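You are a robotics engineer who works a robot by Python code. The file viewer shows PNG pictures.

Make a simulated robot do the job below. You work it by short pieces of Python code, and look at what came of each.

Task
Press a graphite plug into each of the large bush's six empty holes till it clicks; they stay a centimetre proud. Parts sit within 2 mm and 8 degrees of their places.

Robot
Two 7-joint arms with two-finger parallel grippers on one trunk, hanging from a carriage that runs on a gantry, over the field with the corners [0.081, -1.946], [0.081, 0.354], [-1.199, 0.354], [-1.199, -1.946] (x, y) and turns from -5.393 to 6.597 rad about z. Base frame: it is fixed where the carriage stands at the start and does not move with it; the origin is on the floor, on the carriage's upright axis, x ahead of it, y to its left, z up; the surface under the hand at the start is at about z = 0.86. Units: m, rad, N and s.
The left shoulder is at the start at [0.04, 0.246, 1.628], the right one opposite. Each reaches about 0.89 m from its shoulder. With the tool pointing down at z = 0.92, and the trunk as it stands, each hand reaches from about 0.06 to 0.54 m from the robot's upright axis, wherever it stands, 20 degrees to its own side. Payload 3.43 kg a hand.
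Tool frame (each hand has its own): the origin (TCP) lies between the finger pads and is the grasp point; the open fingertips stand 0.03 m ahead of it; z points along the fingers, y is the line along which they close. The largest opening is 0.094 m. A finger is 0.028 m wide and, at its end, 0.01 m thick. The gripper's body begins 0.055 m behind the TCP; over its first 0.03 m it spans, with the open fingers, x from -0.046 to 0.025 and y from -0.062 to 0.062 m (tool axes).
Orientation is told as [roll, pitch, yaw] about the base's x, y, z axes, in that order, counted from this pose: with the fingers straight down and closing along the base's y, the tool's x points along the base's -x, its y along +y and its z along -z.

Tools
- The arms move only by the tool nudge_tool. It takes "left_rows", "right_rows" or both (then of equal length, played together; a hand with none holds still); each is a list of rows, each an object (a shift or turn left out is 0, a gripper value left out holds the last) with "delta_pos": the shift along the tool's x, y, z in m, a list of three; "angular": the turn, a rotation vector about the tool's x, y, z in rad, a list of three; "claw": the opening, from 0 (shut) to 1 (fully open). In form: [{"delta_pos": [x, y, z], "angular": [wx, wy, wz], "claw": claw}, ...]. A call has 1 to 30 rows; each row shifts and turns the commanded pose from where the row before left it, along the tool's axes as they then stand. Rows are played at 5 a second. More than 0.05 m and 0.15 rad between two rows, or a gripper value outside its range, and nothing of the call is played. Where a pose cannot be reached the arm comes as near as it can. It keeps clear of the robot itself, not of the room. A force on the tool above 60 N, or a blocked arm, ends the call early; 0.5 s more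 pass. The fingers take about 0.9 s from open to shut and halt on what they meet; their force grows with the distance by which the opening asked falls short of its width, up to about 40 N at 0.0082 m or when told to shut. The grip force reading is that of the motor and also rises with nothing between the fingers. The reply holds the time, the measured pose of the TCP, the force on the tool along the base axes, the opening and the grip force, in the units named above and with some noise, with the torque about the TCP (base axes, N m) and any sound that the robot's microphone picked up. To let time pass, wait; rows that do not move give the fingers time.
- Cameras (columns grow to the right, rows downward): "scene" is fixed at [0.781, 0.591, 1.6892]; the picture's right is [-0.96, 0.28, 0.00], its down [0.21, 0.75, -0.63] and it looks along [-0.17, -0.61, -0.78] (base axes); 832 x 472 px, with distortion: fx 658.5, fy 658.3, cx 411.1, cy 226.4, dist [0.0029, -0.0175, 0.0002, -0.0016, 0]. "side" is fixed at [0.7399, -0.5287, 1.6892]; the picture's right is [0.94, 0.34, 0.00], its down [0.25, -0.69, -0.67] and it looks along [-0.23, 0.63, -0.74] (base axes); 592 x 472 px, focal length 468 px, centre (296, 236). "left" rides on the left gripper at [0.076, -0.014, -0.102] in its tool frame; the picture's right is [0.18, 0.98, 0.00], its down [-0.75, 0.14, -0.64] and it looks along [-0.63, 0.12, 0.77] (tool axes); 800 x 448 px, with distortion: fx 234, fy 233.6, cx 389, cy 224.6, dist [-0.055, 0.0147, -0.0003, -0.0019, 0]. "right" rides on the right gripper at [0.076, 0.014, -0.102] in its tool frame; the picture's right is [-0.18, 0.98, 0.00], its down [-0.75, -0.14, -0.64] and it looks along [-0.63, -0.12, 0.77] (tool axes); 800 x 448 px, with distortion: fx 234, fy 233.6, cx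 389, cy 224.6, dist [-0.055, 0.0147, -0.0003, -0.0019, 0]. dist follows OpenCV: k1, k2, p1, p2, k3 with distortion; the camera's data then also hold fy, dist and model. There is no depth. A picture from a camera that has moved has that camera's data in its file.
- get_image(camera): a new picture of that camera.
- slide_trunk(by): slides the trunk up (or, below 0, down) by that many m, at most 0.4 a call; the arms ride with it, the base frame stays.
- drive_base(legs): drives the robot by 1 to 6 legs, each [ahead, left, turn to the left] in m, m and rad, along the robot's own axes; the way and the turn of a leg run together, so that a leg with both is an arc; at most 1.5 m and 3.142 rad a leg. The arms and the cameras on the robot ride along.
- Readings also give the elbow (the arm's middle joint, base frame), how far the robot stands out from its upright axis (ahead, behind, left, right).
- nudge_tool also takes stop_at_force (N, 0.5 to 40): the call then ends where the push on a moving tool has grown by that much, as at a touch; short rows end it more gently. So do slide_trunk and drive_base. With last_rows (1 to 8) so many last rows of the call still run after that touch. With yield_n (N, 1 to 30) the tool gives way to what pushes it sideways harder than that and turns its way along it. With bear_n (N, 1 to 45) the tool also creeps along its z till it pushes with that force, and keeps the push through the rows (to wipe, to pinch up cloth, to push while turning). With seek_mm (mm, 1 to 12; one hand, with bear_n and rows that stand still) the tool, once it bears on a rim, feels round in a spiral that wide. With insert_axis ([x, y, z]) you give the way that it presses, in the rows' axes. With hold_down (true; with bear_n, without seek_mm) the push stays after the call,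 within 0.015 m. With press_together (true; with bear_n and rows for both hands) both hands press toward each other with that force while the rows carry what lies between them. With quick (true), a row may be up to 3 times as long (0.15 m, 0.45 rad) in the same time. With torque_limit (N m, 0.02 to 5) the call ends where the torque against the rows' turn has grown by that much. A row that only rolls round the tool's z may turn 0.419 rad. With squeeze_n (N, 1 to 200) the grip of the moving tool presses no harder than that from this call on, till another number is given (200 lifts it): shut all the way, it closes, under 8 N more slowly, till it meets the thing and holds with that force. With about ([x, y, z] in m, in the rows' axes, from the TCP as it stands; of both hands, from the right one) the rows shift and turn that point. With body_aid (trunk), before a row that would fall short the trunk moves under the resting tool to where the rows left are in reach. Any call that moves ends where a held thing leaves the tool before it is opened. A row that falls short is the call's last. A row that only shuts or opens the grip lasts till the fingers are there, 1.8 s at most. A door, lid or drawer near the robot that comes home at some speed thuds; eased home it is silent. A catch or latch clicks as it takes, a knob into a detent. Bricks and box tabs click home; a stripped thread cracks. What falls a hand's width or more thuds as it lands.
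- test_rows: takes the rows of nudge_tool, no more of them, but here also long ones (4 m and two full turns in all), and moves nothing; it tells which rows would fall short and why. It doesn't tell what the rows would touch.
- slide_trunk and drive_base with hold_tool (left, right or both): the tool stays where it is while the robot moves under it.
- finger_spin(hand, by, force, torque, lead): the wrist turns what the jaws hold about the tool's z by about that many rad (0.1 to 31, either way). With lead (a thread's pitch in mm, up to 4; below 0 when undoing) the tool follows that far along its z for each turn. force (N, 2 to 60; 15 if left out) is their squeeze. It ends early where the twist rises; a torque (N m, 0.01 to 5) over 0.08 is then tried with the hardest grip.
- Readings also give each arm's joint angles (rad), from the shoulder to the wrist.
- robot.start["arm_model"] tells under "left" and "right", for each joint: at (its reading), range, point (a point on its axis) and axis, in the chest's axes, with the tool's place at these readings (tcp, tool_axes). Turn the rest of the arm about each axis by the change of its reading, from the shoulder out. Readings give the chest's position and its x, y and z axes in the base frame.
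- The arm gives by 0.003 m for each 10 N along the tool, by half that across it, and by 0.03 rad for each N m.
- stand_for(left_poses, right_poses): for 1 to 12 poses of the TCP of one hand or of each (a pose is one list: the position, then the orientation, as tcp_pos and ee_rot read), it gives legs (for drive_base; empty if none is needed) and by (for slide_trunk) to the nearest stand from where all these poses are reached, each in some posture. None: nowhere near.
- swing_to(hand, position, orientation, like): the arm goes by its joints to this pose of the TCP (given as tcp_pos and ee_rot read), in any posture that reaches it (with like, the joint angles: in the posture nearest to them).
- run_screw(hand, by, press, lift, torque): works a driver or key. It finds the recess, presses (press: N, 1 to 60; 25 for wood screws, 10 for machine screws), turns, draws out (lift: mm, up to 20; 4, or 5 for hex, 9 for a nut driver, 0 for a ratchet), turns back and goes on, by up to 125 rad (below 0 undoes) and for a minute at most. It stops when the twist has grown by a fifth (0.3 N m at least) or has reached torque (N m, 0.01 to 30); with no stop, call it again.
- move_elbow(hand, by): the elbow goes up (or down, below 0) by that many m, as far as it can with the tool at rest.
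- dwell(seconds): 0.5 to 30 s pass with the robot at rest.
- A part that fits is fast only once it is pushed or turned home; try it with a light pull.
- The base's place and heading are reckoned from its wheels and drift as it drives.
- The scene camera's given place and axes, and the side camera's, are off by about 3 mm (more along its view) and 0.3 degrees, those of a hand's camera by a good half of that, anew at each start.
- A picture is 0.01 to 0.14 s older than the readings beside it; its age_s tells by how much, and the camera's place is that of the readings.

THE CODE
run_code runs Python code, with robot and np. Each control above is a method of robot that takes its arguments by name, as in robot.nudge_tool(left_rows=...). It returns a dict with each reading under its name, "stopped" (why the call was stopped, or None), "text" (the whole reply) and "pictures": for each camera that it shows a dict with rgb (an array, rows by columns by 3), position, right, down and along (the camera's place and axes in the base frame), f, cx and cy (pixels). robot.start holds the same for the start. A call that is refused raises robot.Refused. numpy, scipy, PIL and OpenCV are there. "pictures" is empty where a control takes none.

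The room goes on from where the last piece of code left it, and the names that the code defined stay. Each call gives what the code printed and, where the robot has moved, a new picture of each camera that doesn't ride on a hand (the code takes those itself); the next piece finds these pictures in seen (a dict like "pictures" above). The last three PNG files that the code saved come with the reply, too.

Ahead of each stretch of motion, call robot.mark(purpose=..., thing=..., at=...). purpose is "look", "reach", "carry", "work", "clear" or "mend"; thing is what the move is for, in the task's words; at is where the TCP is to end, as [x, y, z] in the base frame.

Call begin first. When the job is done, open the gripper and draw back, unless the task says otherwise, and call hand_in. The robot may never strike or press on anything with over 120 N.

Request:
begin()

```text
The code runs in /workdir/runs/start0.
clock: 0.0
left_tcp_pos: [0.5945, 0.2986, 1.1924]
left_ee_rot: [0.0, 0.002, 0.001]
left_ft_force: [-0.3, -0.8, -0.2]
left_wrist_torque: [0.03, 0.01, 0.0]
left_grip_width: 0.094
left_grasp_force: 0.1
left_joint angles: [0.52, 0.045, 0.089, 1.225, -0.026, -1.747, -0.073]
left_elbow: [0.2347, 0.263, 1.3496]
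right_tcp_pos: [0.605, -0.2796, 1.2845]
right_ee_rot: [-0.001, 0.0, 0.0]
right_ft_force: [0.2, 0.5, 0.3]
right_wrist_torque: [0.0, -0.01, 0.01]
right_grip_width: 0.0941
right_grasp_force: 0.0
right_joint angles: [1.712, 0.478, -2.166, 1.164, -1.124, 0.319, 2.292]
right_elbow: [0.3511, -0.3765, 1.6565]
trunk travel left (down, up): [-0.781, 0.0]
robot x, y, heading: [-0.0024, 0.0017, 0.002]
stands out: [0.659, 0.094, 0.36, 0.463]
chest position: [0.0009, 0.0001, 1.6278]
chest axes: [[1.0, 0.0, 0.0], [0.0, 1.0, 0.0], [0.0, 0.0, 1.0]]
at 0 s; pictures: scene, side
```

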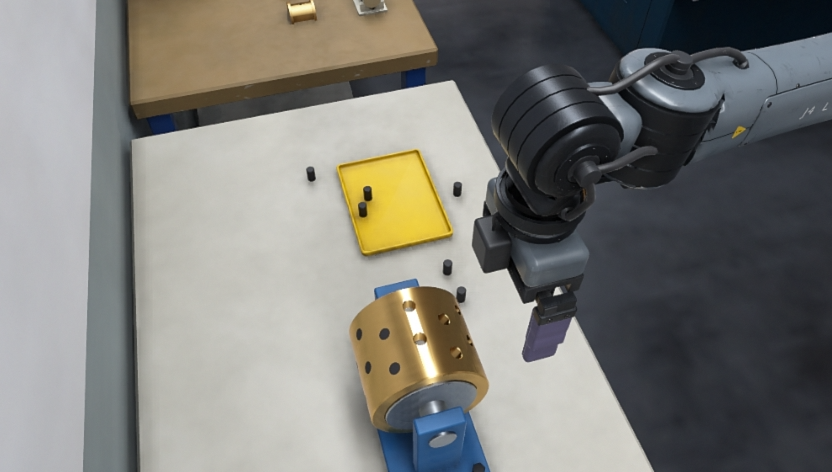

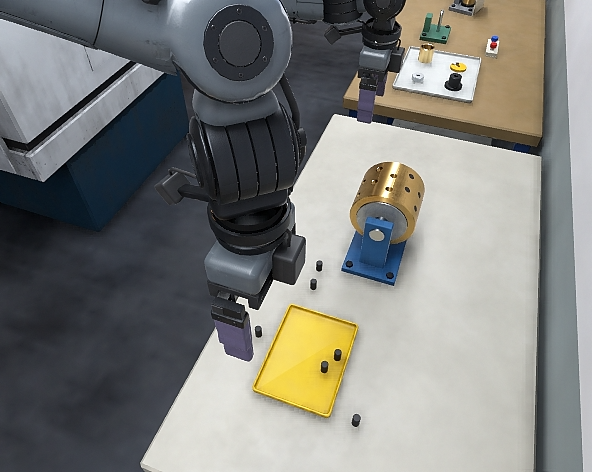

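```python
from PIL import Image
import cv2
print(robot.start.keys())
print(robot.start['arm_model'])
P={}
for c in ['scene','side','left','right']:
    r=robot.get_image(camera=c)
    P[c]=r['pictures'][c]
    print(c,{k:v for k,v in P[c].items() if k!='rgb'})
def save(img,name,box=None,s=1):
    im=Image.fromarray(np.asarray(img).astype(np.uint8))
    if box: im=im.crop(box)
    if s!=1: im=im.resize((int(im.width*s),int(im.height*s)),Image.BICUBIC)
    im.save(name)
save(P['left']['rgb'],'l.png',s=2)
save(P['right']['rgb'],'r.png',s=2)
save(P['scene']['rgb'],'s.png',(320,250,520,472),5)
```

```text
dict_keys(['stopped', 'text', 'clock', 'left_tcp_pos', 'left_ee_rot', 'left_ft_force', 'left_wrist_torque', 'left_grip_width', 'left_grasp_force', 'left_joint angles', 'left_elbow', 'right_tcp_pos', 'right_ee_rot', 'right_ft_force', 'right_wrist_torque', 'right_grip_width', 'right_grasp_force', 'right_joint angles', 'right_elbow', 'trunk travel left (down, up)', 'robot x, y, heading', 'stands out', 'chest position', 'chest axes', 'pictures', 'arm_model'])
{'left': {'at': [0.51976, 0.04555, 0.08849, 1.22557, -0.02601, -1.74707, -0.07383], 'range': [[-1.15192, 2.96706], [-0.40143, 2.56563], [-2.56563, 2.56563], [0.03491, 2.51327], [-1.46608, 1.46608], [-2.00713, 2.00713], [-3.00197, 3.00197]], 'point': [[0.04, 0.1732, 0.0], [0.04, 0.2462, 0.0], [0.0904, 0.2508, -0.0881], [0.2351, 0.2644, -0.2782], [0.5178, 0.2926, -0.2593], [0.5945, 0.2983, -0.2456], [0.5945, 0.2983, -0.3006]], 'axis': [[0.0, -1.0, 0.0], [0.8679, 0.0, 0.4967], [-0.4961, -0.0455, 0.867], [0.0992, -0.9951, 0.0046], [-0.175, -0.0129, 0.9845], [0.0737, -0.9973, 0.0], [-0.0001, 0.0, 1.0]], 'slides': [False, False, False, False, False, False, False], 'tcp': [0.5946, 0.2983, -0.4356], 'tool_axes': [[-1.0, 0.0001, -0.0001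], [0.0001, 1.0, 0.0], [0.0001, 0.0, -1.0]]}, 'right': {'at': [1.71269, 0.47805, -2.16526, 1.16448, -1.12469, 0.31887, 2.29197], 'range': [[-1.15192, 2.96706], [-0.40143, 2.56563], [-2.56563, 2.56563], [0.03491, 2.51327], [-1.46608, 1.46608], [-2.00713, 2.00713], [-3.00197, 3.00197]], 'point': [[0.04, -0.1732, 0.0], [0.04, -0.2462, 0.0], [0.1293, -0.2929, 0.0128], [0.3521, -0.379, 0.0269], [0.5887, -0.2616, -0.0794], [0.6048, -0.28, -0.1536], [0.6048, -0.28, -0.2086]], 'axis': [[0.0, -1.0, 0.0], [0.1414, 0.0, -0.9899], [0.879, -0.46, 0.1256], [0.1379, 0.4973, 0.8566], [0.6269, -0.7133, 0.3132], [0.7512, 0.6601, -0.0004], [-0.0004, -0.0001, -1.0]], 'slides': [False, False, False, False, False, False, False], 'tcp': [0.6048, -0.28, -0.3436], 'tool_axes': [[-1.0, 0.0002, 0.0004], [0.0002, 1.0, -0.0001], [-0.0004, -0.0001, -1.0]]}}
scene {'position': array([0.781 , 0.591 , 1.6892]), 'right': array([-0.961 ,  0.2764,  0.    ]), 'down': array([ 0.2148,  0.7466, -0.6296]), 'along': array([-0.174 , -0.6051, -0.7769]), 'f': 658.5, 'cx': 411.1, 'cy': 226.4, 'fy': 658.3, 'dist': array([ 0.0029, -0.0175,  0.0002, -0.0016,  0.    ]), 'model': 'radial', 'age_s': 0.05}
side {'position': array([ 0.7399, -0.5287,  1.6892]), 'right': array([0.9389, 0.3441, 0.    ]), 'down': array([ 0.2546, -0.6947, -0.6728]), 'along': array([-0.2315,  0.6317, -0.7398]), 'f': 467.5, 'cx': 296.0, 'cy': 236.0, 'age_s': 0.018}
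left {'position': array([0.5167, 0.2828, 1.2964]), 'right': array([-0.1843,  0.9828, -0.0014]), 'down': array([0.7544, 0.1424, 0.6408]), 'along': array([ 0.63  ,  0.1171, -0.7677]), 'f': 234.0, 'cx': 389.0, 'cy': 224.6, 'fy': 233.6, 'dist': array([-0.055 ,  0.0147, -0.0003, -0.0019,  0.    ]), 'model': 'radial', 'age_s': 0.048}
right {'position': array([ 0.529 , -0.2655,  1.3864]), 'right': array([ 1.84e-01,  9.83e-01, -6.00e-04]), 'down': array([ 0.7544, -0.1408,  0.6411]), 'along': array([ 0.6301, -0.1184, -0.7675]), 'f': 234.0, 'cx': 389.0, 'cy': 224.6, 'fy': 233.6, 'dist': array([-0.055 ,  0.0147, -0.0003, -0.0019,  0.    ]), 'model': 'radial', 'age_s': 0.026}
at 0 s; pictures: l.png, r.png, s.png
```

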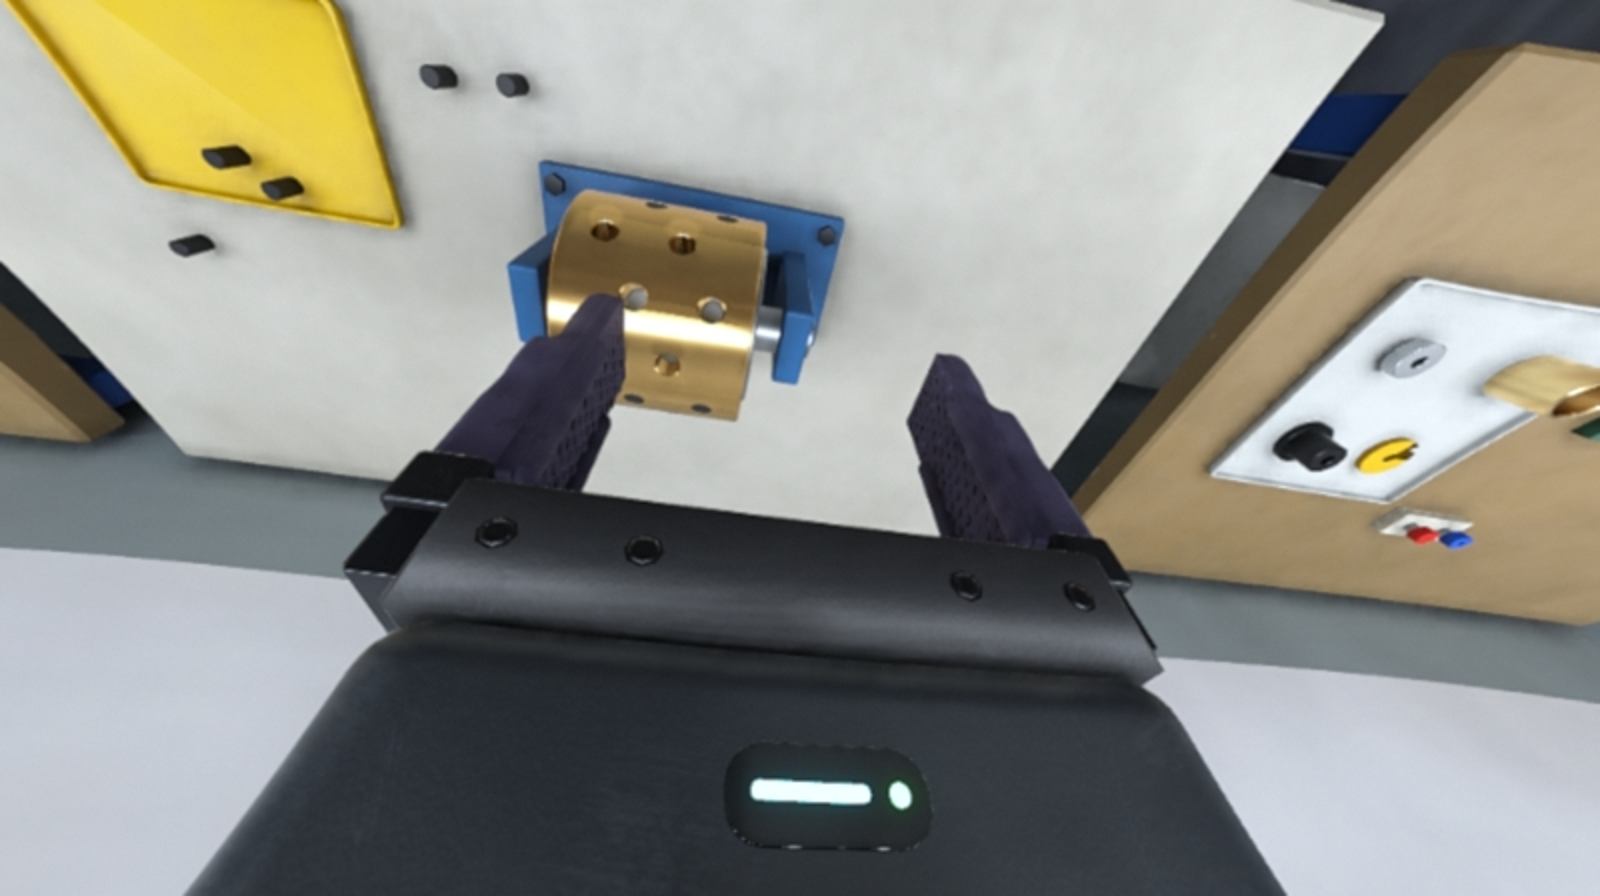

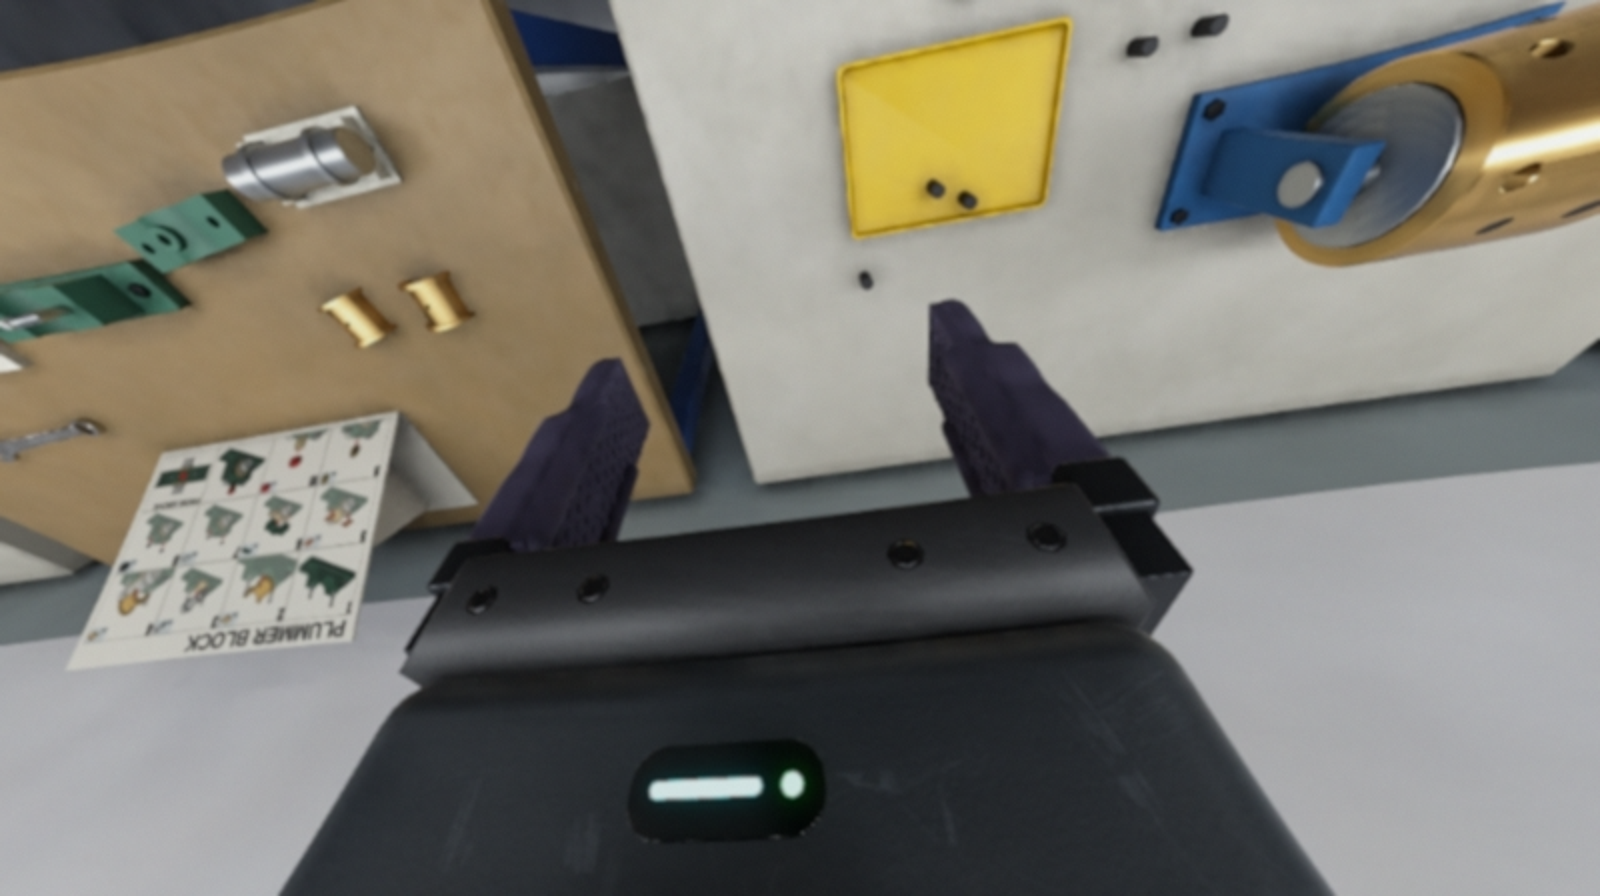

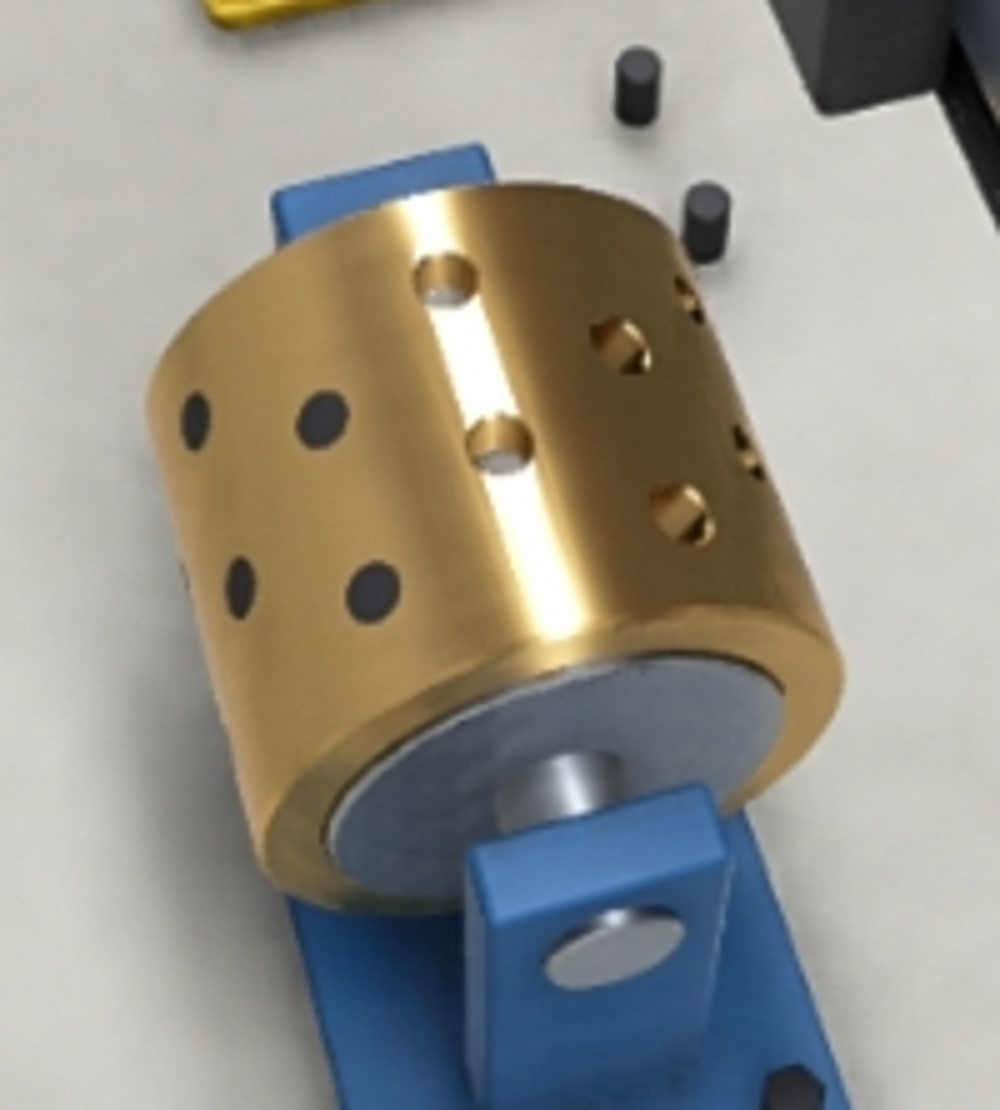

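```python
def grab(c,n=6):
    ims=[]
    for i in range(n):
        p=robot.get_image(camera=c)['pictures'][c]
        ims.append(p['rgb'].astype(float))
    p=dict(p); p['rgb']=np.mean(ims,0); p['std']=np.std(ims,0).mean()
    return p
for c in P: 
    P[c]=grab(c); print(c,P[c]['std'],P[c]['position'])
P0=dict(P)
def KD(p):
    K=np.array([[p['f'],0,p['cx']],[0,p.get('fy',p['f']),p['cy']],[0,0,1.]])
    D=np.array(p.get('dist',np.zeros(5)),float)
    return K,D
def Rc(p):
    R=np.array([p['right'],p['down'],p['along']],float)
    u,s,vt=np.linalg.svd(R); return u@vt
def proj(p,X):
    X=np.atleast_2d(np.array(X,float)); K,D=KD(p)
    Xc=(X-p['position'])@Rc(p).T
    uv,_=cv2.projectPoints(Xc,np.zeros(3),np.zeros(3),K,D)
    return uv.reshape(-1,2)
def ray(p,uv):
    K,D=KD(p)
    n=cv2.undistortPointsIter(np.array([[uv]],float),K,D,None,None,(3,100,1e-10)).ravel()
    d=Rc(p).T@np.array([n[0],n[1],1]); return d/np.linalg.norm(d)
def onz(p,uv,z):
    d=ray(p,uv); return p['position']+d*(z-p['position'][2])/d[2]
def tri(obs):
    A=np.zeros((3,3));b=np.zeros(3)
    for p,uv in obs:
        d=ray(p,uv);M=np.eye(3)-np.outer(d,d);A+=M;b+=M@p['position']
    X=np.linalg.solve(A,b)
    return X,[np.round(proj(p,X)[0]-uv,2) for p,uv in obs]
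save(P['left']['rgb'],'l.png',(245,70,435,220),7)
save(P['side']['rgb'],'sd.png',(330,150,440,290),8)
save(P['scene']['rgb'],'s.png',(340,270,500,440),7)
```

```text
scene 0.6629028262202856 [0.781  0.591  1.6892]
side 0.6873342091462687 [ 0.7399 -0.5287  1.6892]
left 5.969755641224622 [0.5167 0.2828 1.2964]
right 3.22856680581789 [ 0.529  -0.2655  1.3864]
at 0 s; pictures: l.png, sd.png, s.png
```

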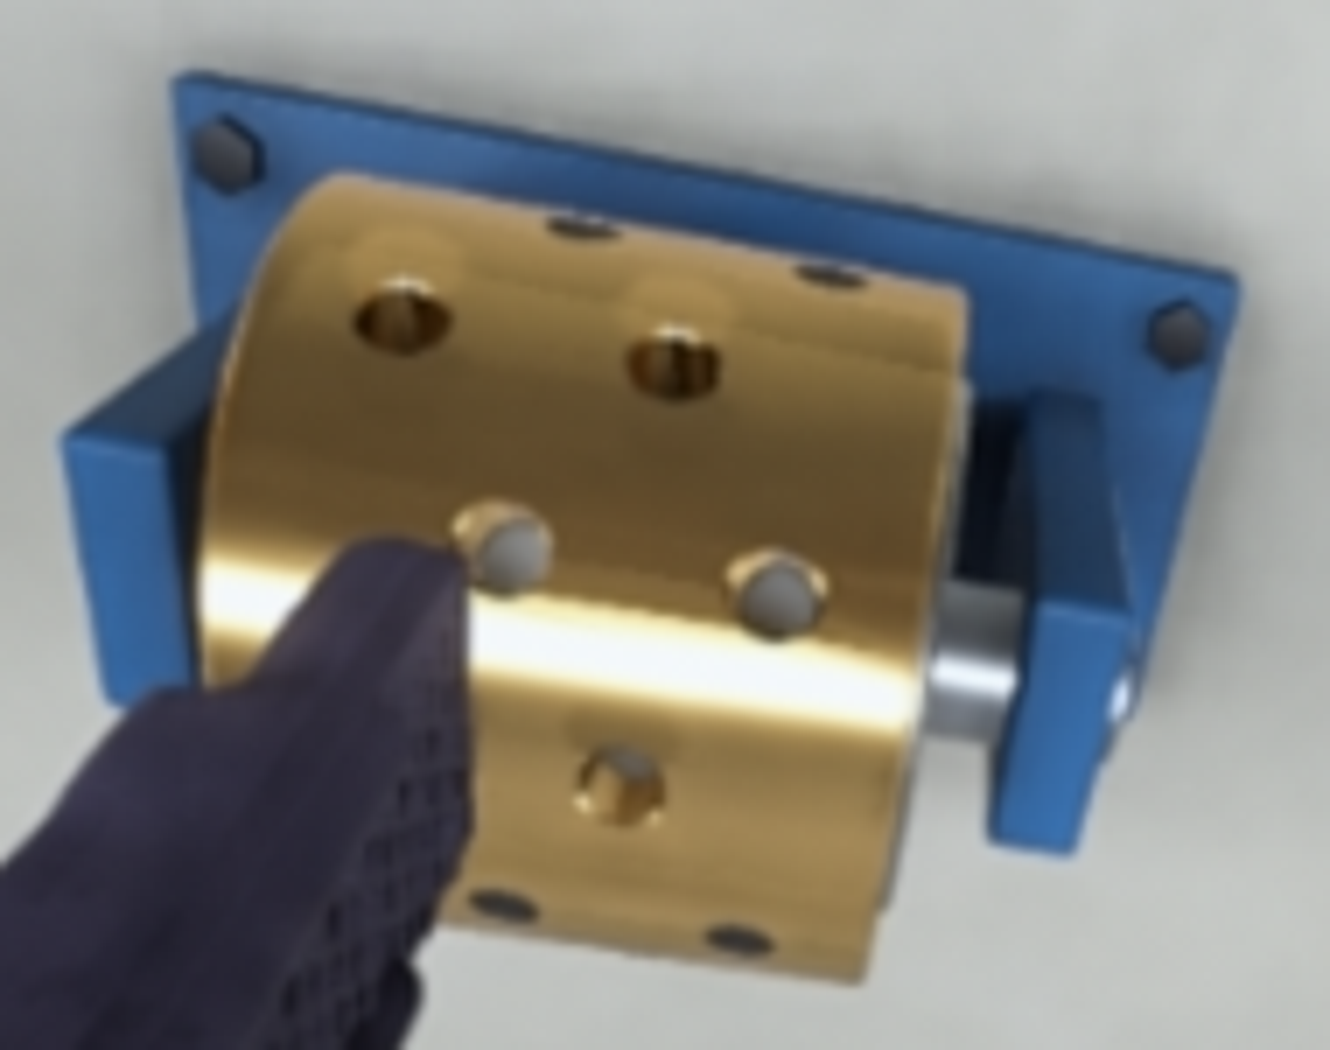

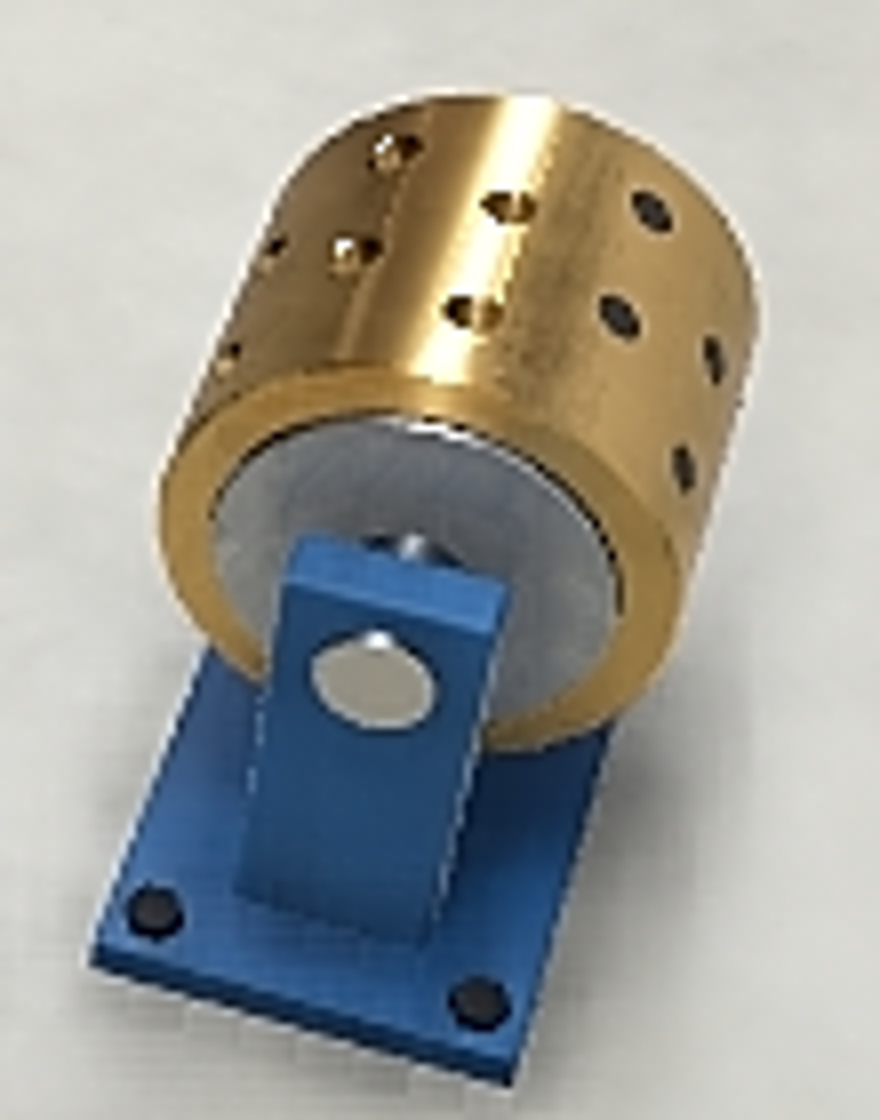

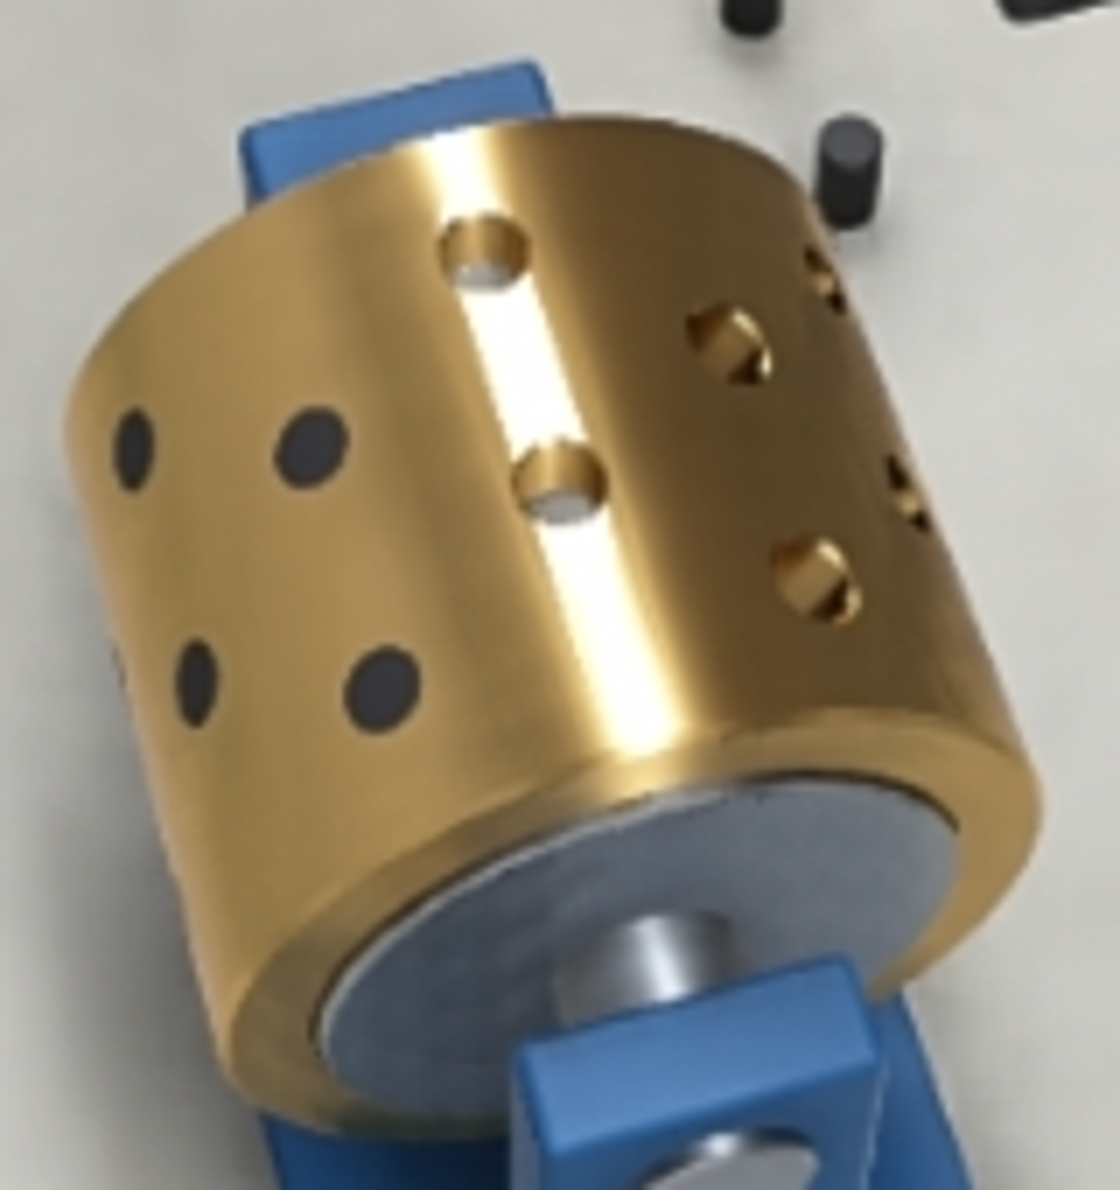

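```python
def cv_(o,s,pt): return np.array(o)+np.array(pt)/s
L=lambda x,y:cv_((245,70),7,(x,y)); S=lambda x,y:cv_((340,270),7,(x,y)); D_=lambda x,y:cv_((330,150),8,(x,y))
obs={
'A0':{'scene':S(484,253),'side':D_(472,312)},
'A1':{'scene':S(560,482),'side':D_(509,206),'left':L(619,787)},
'B0':{'scene':S(730,344),'side':D_(355,253),'left':L(503,548)},
'B1':{'scene':S(816,580),'side':D_(396,152),'left':L(777,594)},
'C0':{'scene':S(826,281),'side':D_(230,356),'left':L(403,316)},
'C1':{'scene':S(909,492),'side':D_(273,249),'left':L(674,364)},
'Z0':{'scene':S(312,447),'side':D_(620,316),'left':L(505,906)},
'Z1':{'scene':S(383,690),'side':D_(652,211),'left':L(740,940)},
'Y0':{'scene':S(134,449),'side':D_(684,467)},
'Y1':{'scene':S(197,683),'side':D_(714,358)},
}
for k,o in obs.items():
    X,e=tri([(P0[c],uv) for c,uv in o.items()]); print(k,X.round(4),e)
save(P['scene']['rgb'],'s.png',(295,140,485,315),7)
save(P['side']['rgb'],'sd.png',(240,250,380,440),6)
save(P['left']['rgb'],'l.png',(70,10,290,140),7)
```

```text
A0 [0.6725 0.2044 1.0493] [array([-0.35,  0.1 ]), array([-0.19, -0.07])]
A1 [0.6711 0.2457 1.048 ] [array([ 0.28, -1.62]), array([-1.26,  1.05]), array([2.39, 2.8 ])]
B0 [0.6357 0.2241 1.0393] [array([ 0.29, -1.69]), array([-1.53,  0.88]), array([2.77, 3.56])]
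B1 [0.636  0.2686 1.0385] [array([ 0.07, -1.46]), array([-1.6 ,  0.98]), array([2.41, 3.53])]
C0 [0.6101 0.2022 1.014 ] [array([ 0.41, -1.92]), array([-1.6 ,  0.72]), array([3.16, 4.06])]
C1 [0.6102 0.2461 1.015 ] [array([ 0.69, -1.41]), array([-1.65,  0.86]), array([2.3 , 4.31])]
Z0 [0.7062 0.2237 1.039 ] [array([ 0.14, -1.53]), array([-1.29,  1.01]), array([2.19, 2.38])]
Z1 [0.7064 0.2681 1.0385] [array([ 0.18, -1.4 ]), array([-1.18,  1.11]), array([1.97, 2.36])]
Y0 [0.7331 0.2041 1.0148] [array([-0.41,  0.1 ]), array([-0.23, -0.07])]
Y1 [0.7331 0.2484 1.0145] [array([-0.39,  0.1 ]), array([-0.21, -0.06])]
at 0 s; pictures: s.png, sd.png, l.png
```

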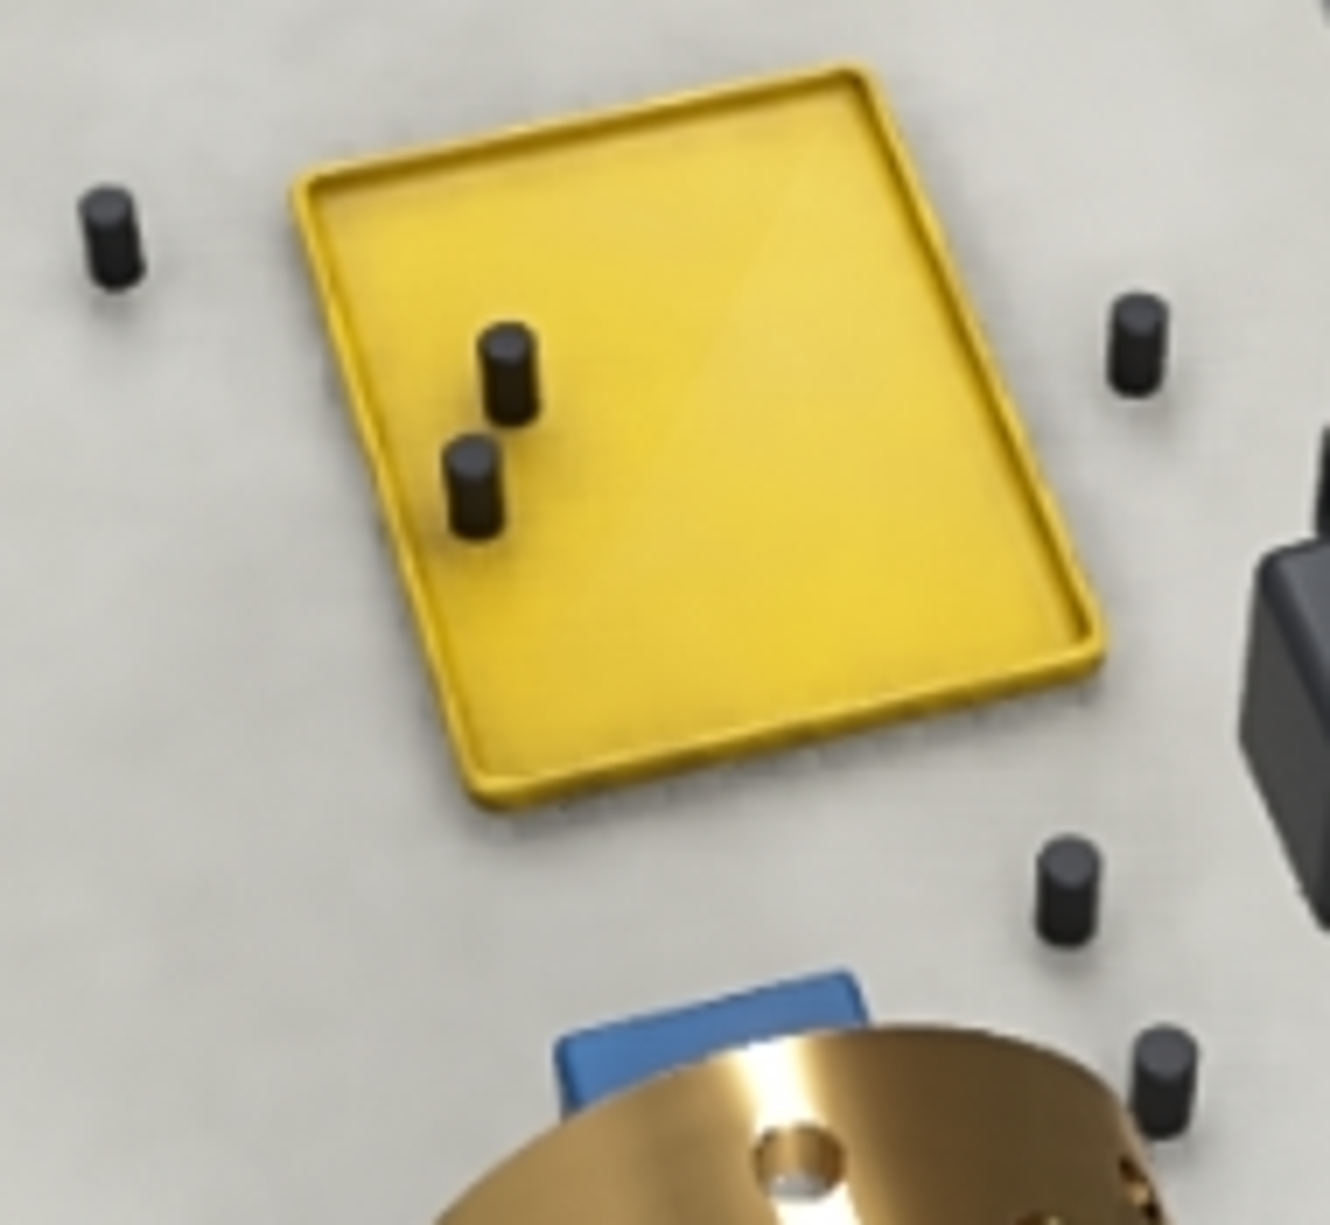

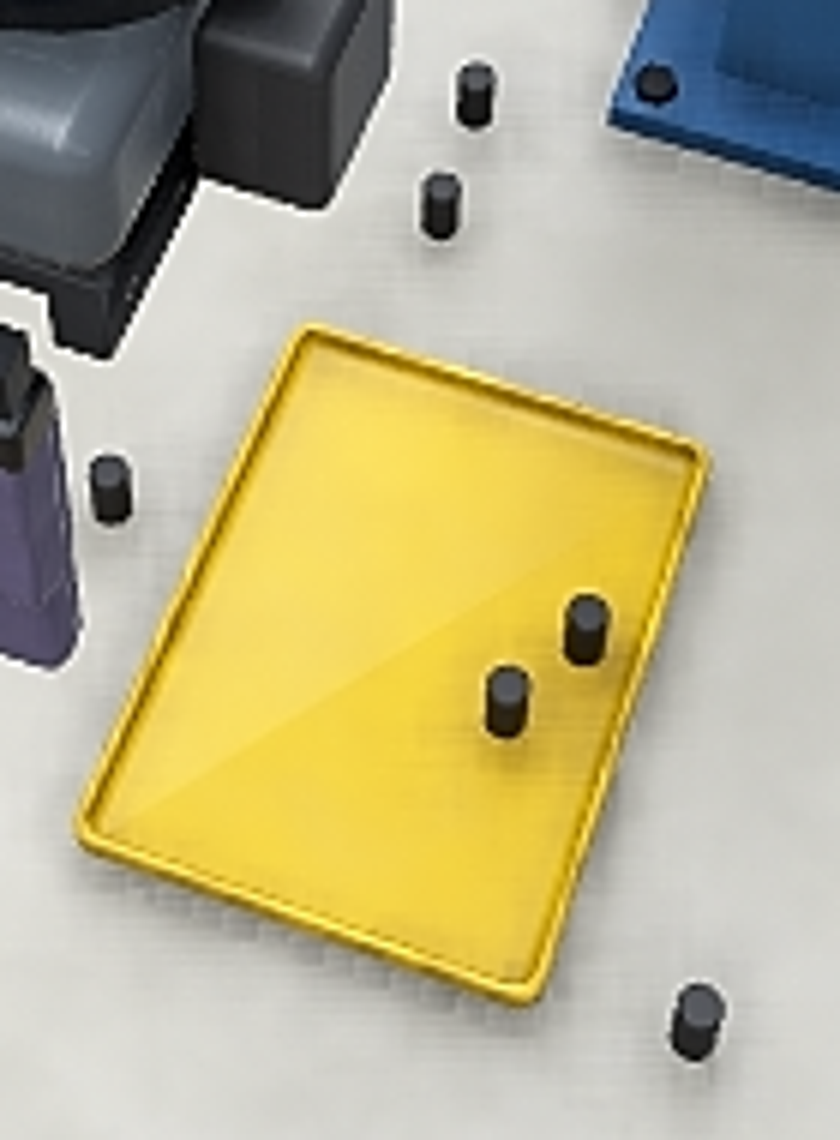

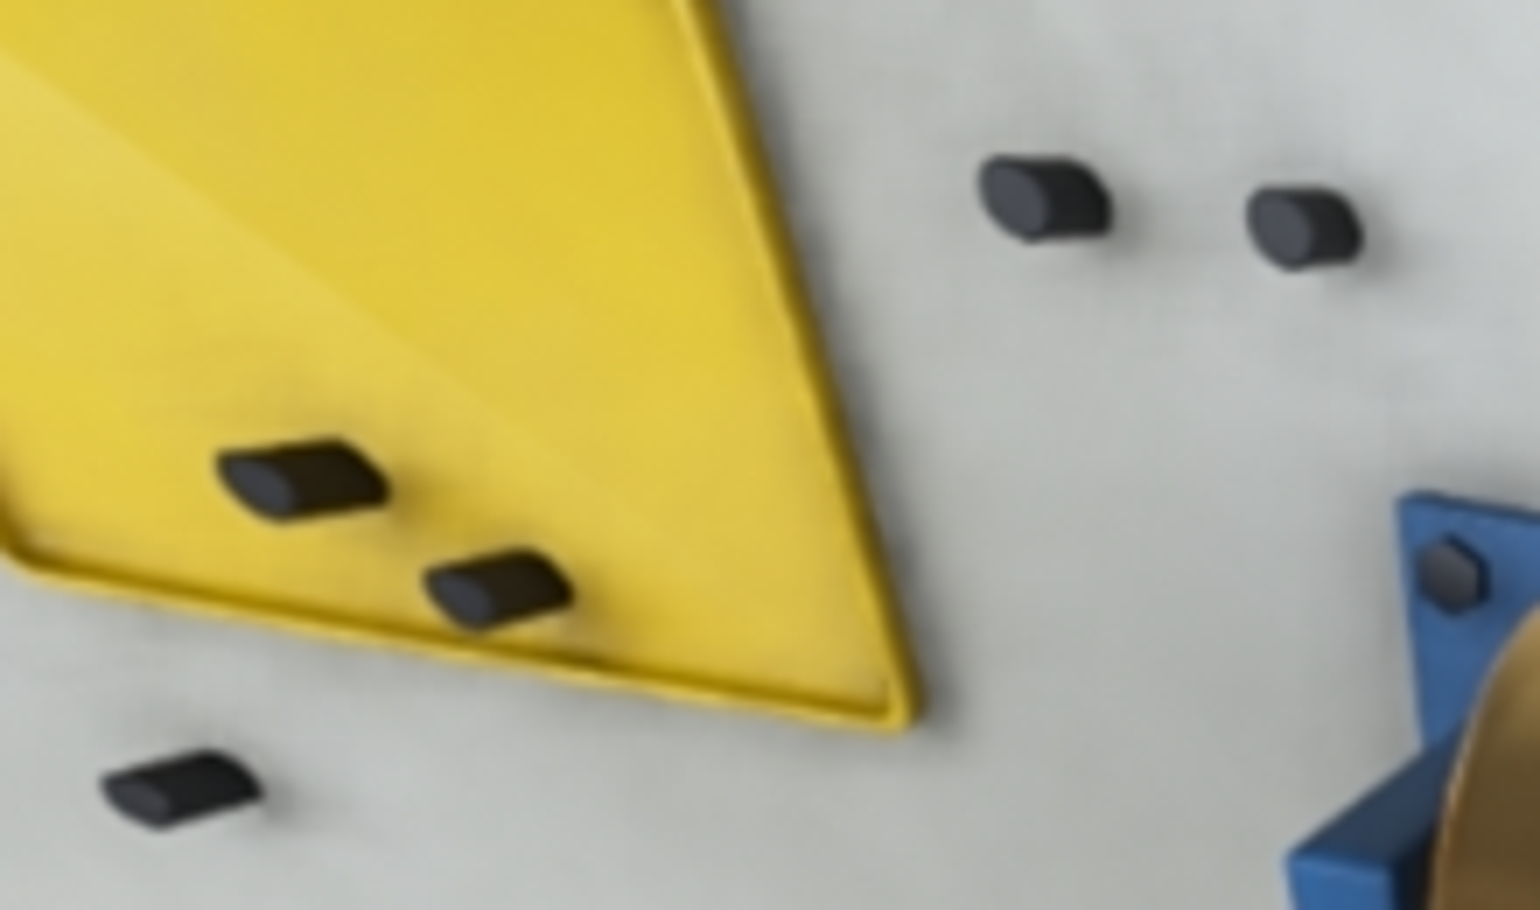

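```python
S2=lambda x,y:cv_((295,140),7,(x,y)); D2=lambda x,y:cv_((240,250),6,(x,y)); L2=lambda x,y:cv_((70,10),7,(x,y))
pobs={
'p1':{'scene':S2(1165,1050),'side':D2(477,77),'left':L2(1280,229)},
'p2':{'scene':S2(1069,859),'side':D2(441,188),'left':L2(1014,199)},
'p3':{'scene':S2(1139,312),'side':D2(109,471)},
'p4':{'scene':S2(472,455),'side':D2(588,612),'left':L2(461,598)},
'p5':{'scene':S2(507,341),'side':D2(508,684),'left':L2(256,485)},
'p6':{'scene':S2(107,205),'side':D2(701,1004),'left':L2(137,800)},
}
plug={}
for k,o in pobs.items():
    X,e=tri([(P0[c],uv) for c,uv in o.items()]); print(k,X.round(4),e); plug[k]=X
    X,e=tri([(P0[c],uv) for c,uv in o.items() if c!='left']); print('   ',X.round(4),e)
from scipy.spatial.transform import Rotation as Rot
R0=np.diag([-1.,1,-1])
def Rtool(rpy): return Rot.from_euler('xyz',rpy).as_matrix()@R0
def rpy_of(R): return Rot.from_matrix(R@R0.T).as_euler('xyz')
print(Rtool([0,-np.pi/3,0]))
poses=[[*plug[k][:2],0.905,0,0,0] for k in plug]
for th,ys in [(0,(0.203,0.247)),(30,(0.225,0.269)),(60,(0.203,0.247))]:
    t=np.radians(th)
    for y in ys:
        poses.append([0.671-0.103*np.sin(t),y,0.978+0.103*np.cos(t),0,-t,0])
poses=[[float(v) for v in p] for p in poses]
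r=robot.stand_for(left_poses=poses); print(r['text'] if r else r)
r=robot.stand_for(left_poses=poses[:5]+poses[6:]); print(r['text'] if r else r)
r=robot.stand_for(right_poses=poses); print(r['text'] if r else r)
save(P['right']['rgb'],'r.png',(410,0,800,160),4)
```

```text
p1 [0.5622 0.0979 0.8864] [array([ 0.39, -1.68]), array([-1.38,  0.19]), array([2.97, 3.73])]
    [0.5641 0.1002 0.8857] [array([-0.39,  0.13]), array([-0.24, -0.12])]
p2 [0.5661 0.0456 0.8863] [array([ 0.44, -1.67]), array([-1.35,  0.12]), array([3.39, 3.77])]
    [0.568  0.0478 0.8853] [array([-0.32,  0.11]), array([-0.21, -0.1 ])]
p3 [ 0.5026 -0.0992  0.8855] [array([-0.29,  0.12]), array([-0.23, -0.12])]
    [ 0.5026 -0.0992  0.8855] [array([-0.29,  0.12]), array([-0.23, -0.12])]
p4 [ 0.6634 -0.098   0.8903] [array([ 0.45, -1.43]), array([-1.45,  0.15]), array([3.53, 2.72])]
    [ 0.6652 -0.0961  0.8892] [array([-0.34,  0.09]), array([-0.28, -0.12])]
p5 [ 0.6473 -0.13    0.8906] [array([ 0.49, -1.46]), array([-1.47,  0.08]), array([4.29, 3.13])]
    [ 0.6492 -0.1282  0.8893] [array([-0.3 ,  0.08]), array([-0.26, -0.11])]
p6 [ 0.7289 -0.2035  0.8866] [array([ 0.47, -1.48]), array([-1.62,  0.17]), array([3.98, 2.37])]
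    [ 0.7308 -0.2017  0.8852] [array([-0.35,  0.07]), array([-0.33, -0.14])]
[[-0.5        0.         0.8660254]
 [ 0.         1.         0.       ]
 [-0.8660254  0.        -0.5      ]]
legs: [[0.0783, -0.15, 0.0], [0.0, 0.0, -0.524]]
by: -0.3
legs: [[0.0783, -0.15, 0.0], [0.0, 0.0, -0.262]]
by: -0.3
legs: [[0.0783, 0.075, 0.0], [0.0, 0.0, 0.524]]
by: -0.3
at 0 s; pictures: scene, side, r.png
```

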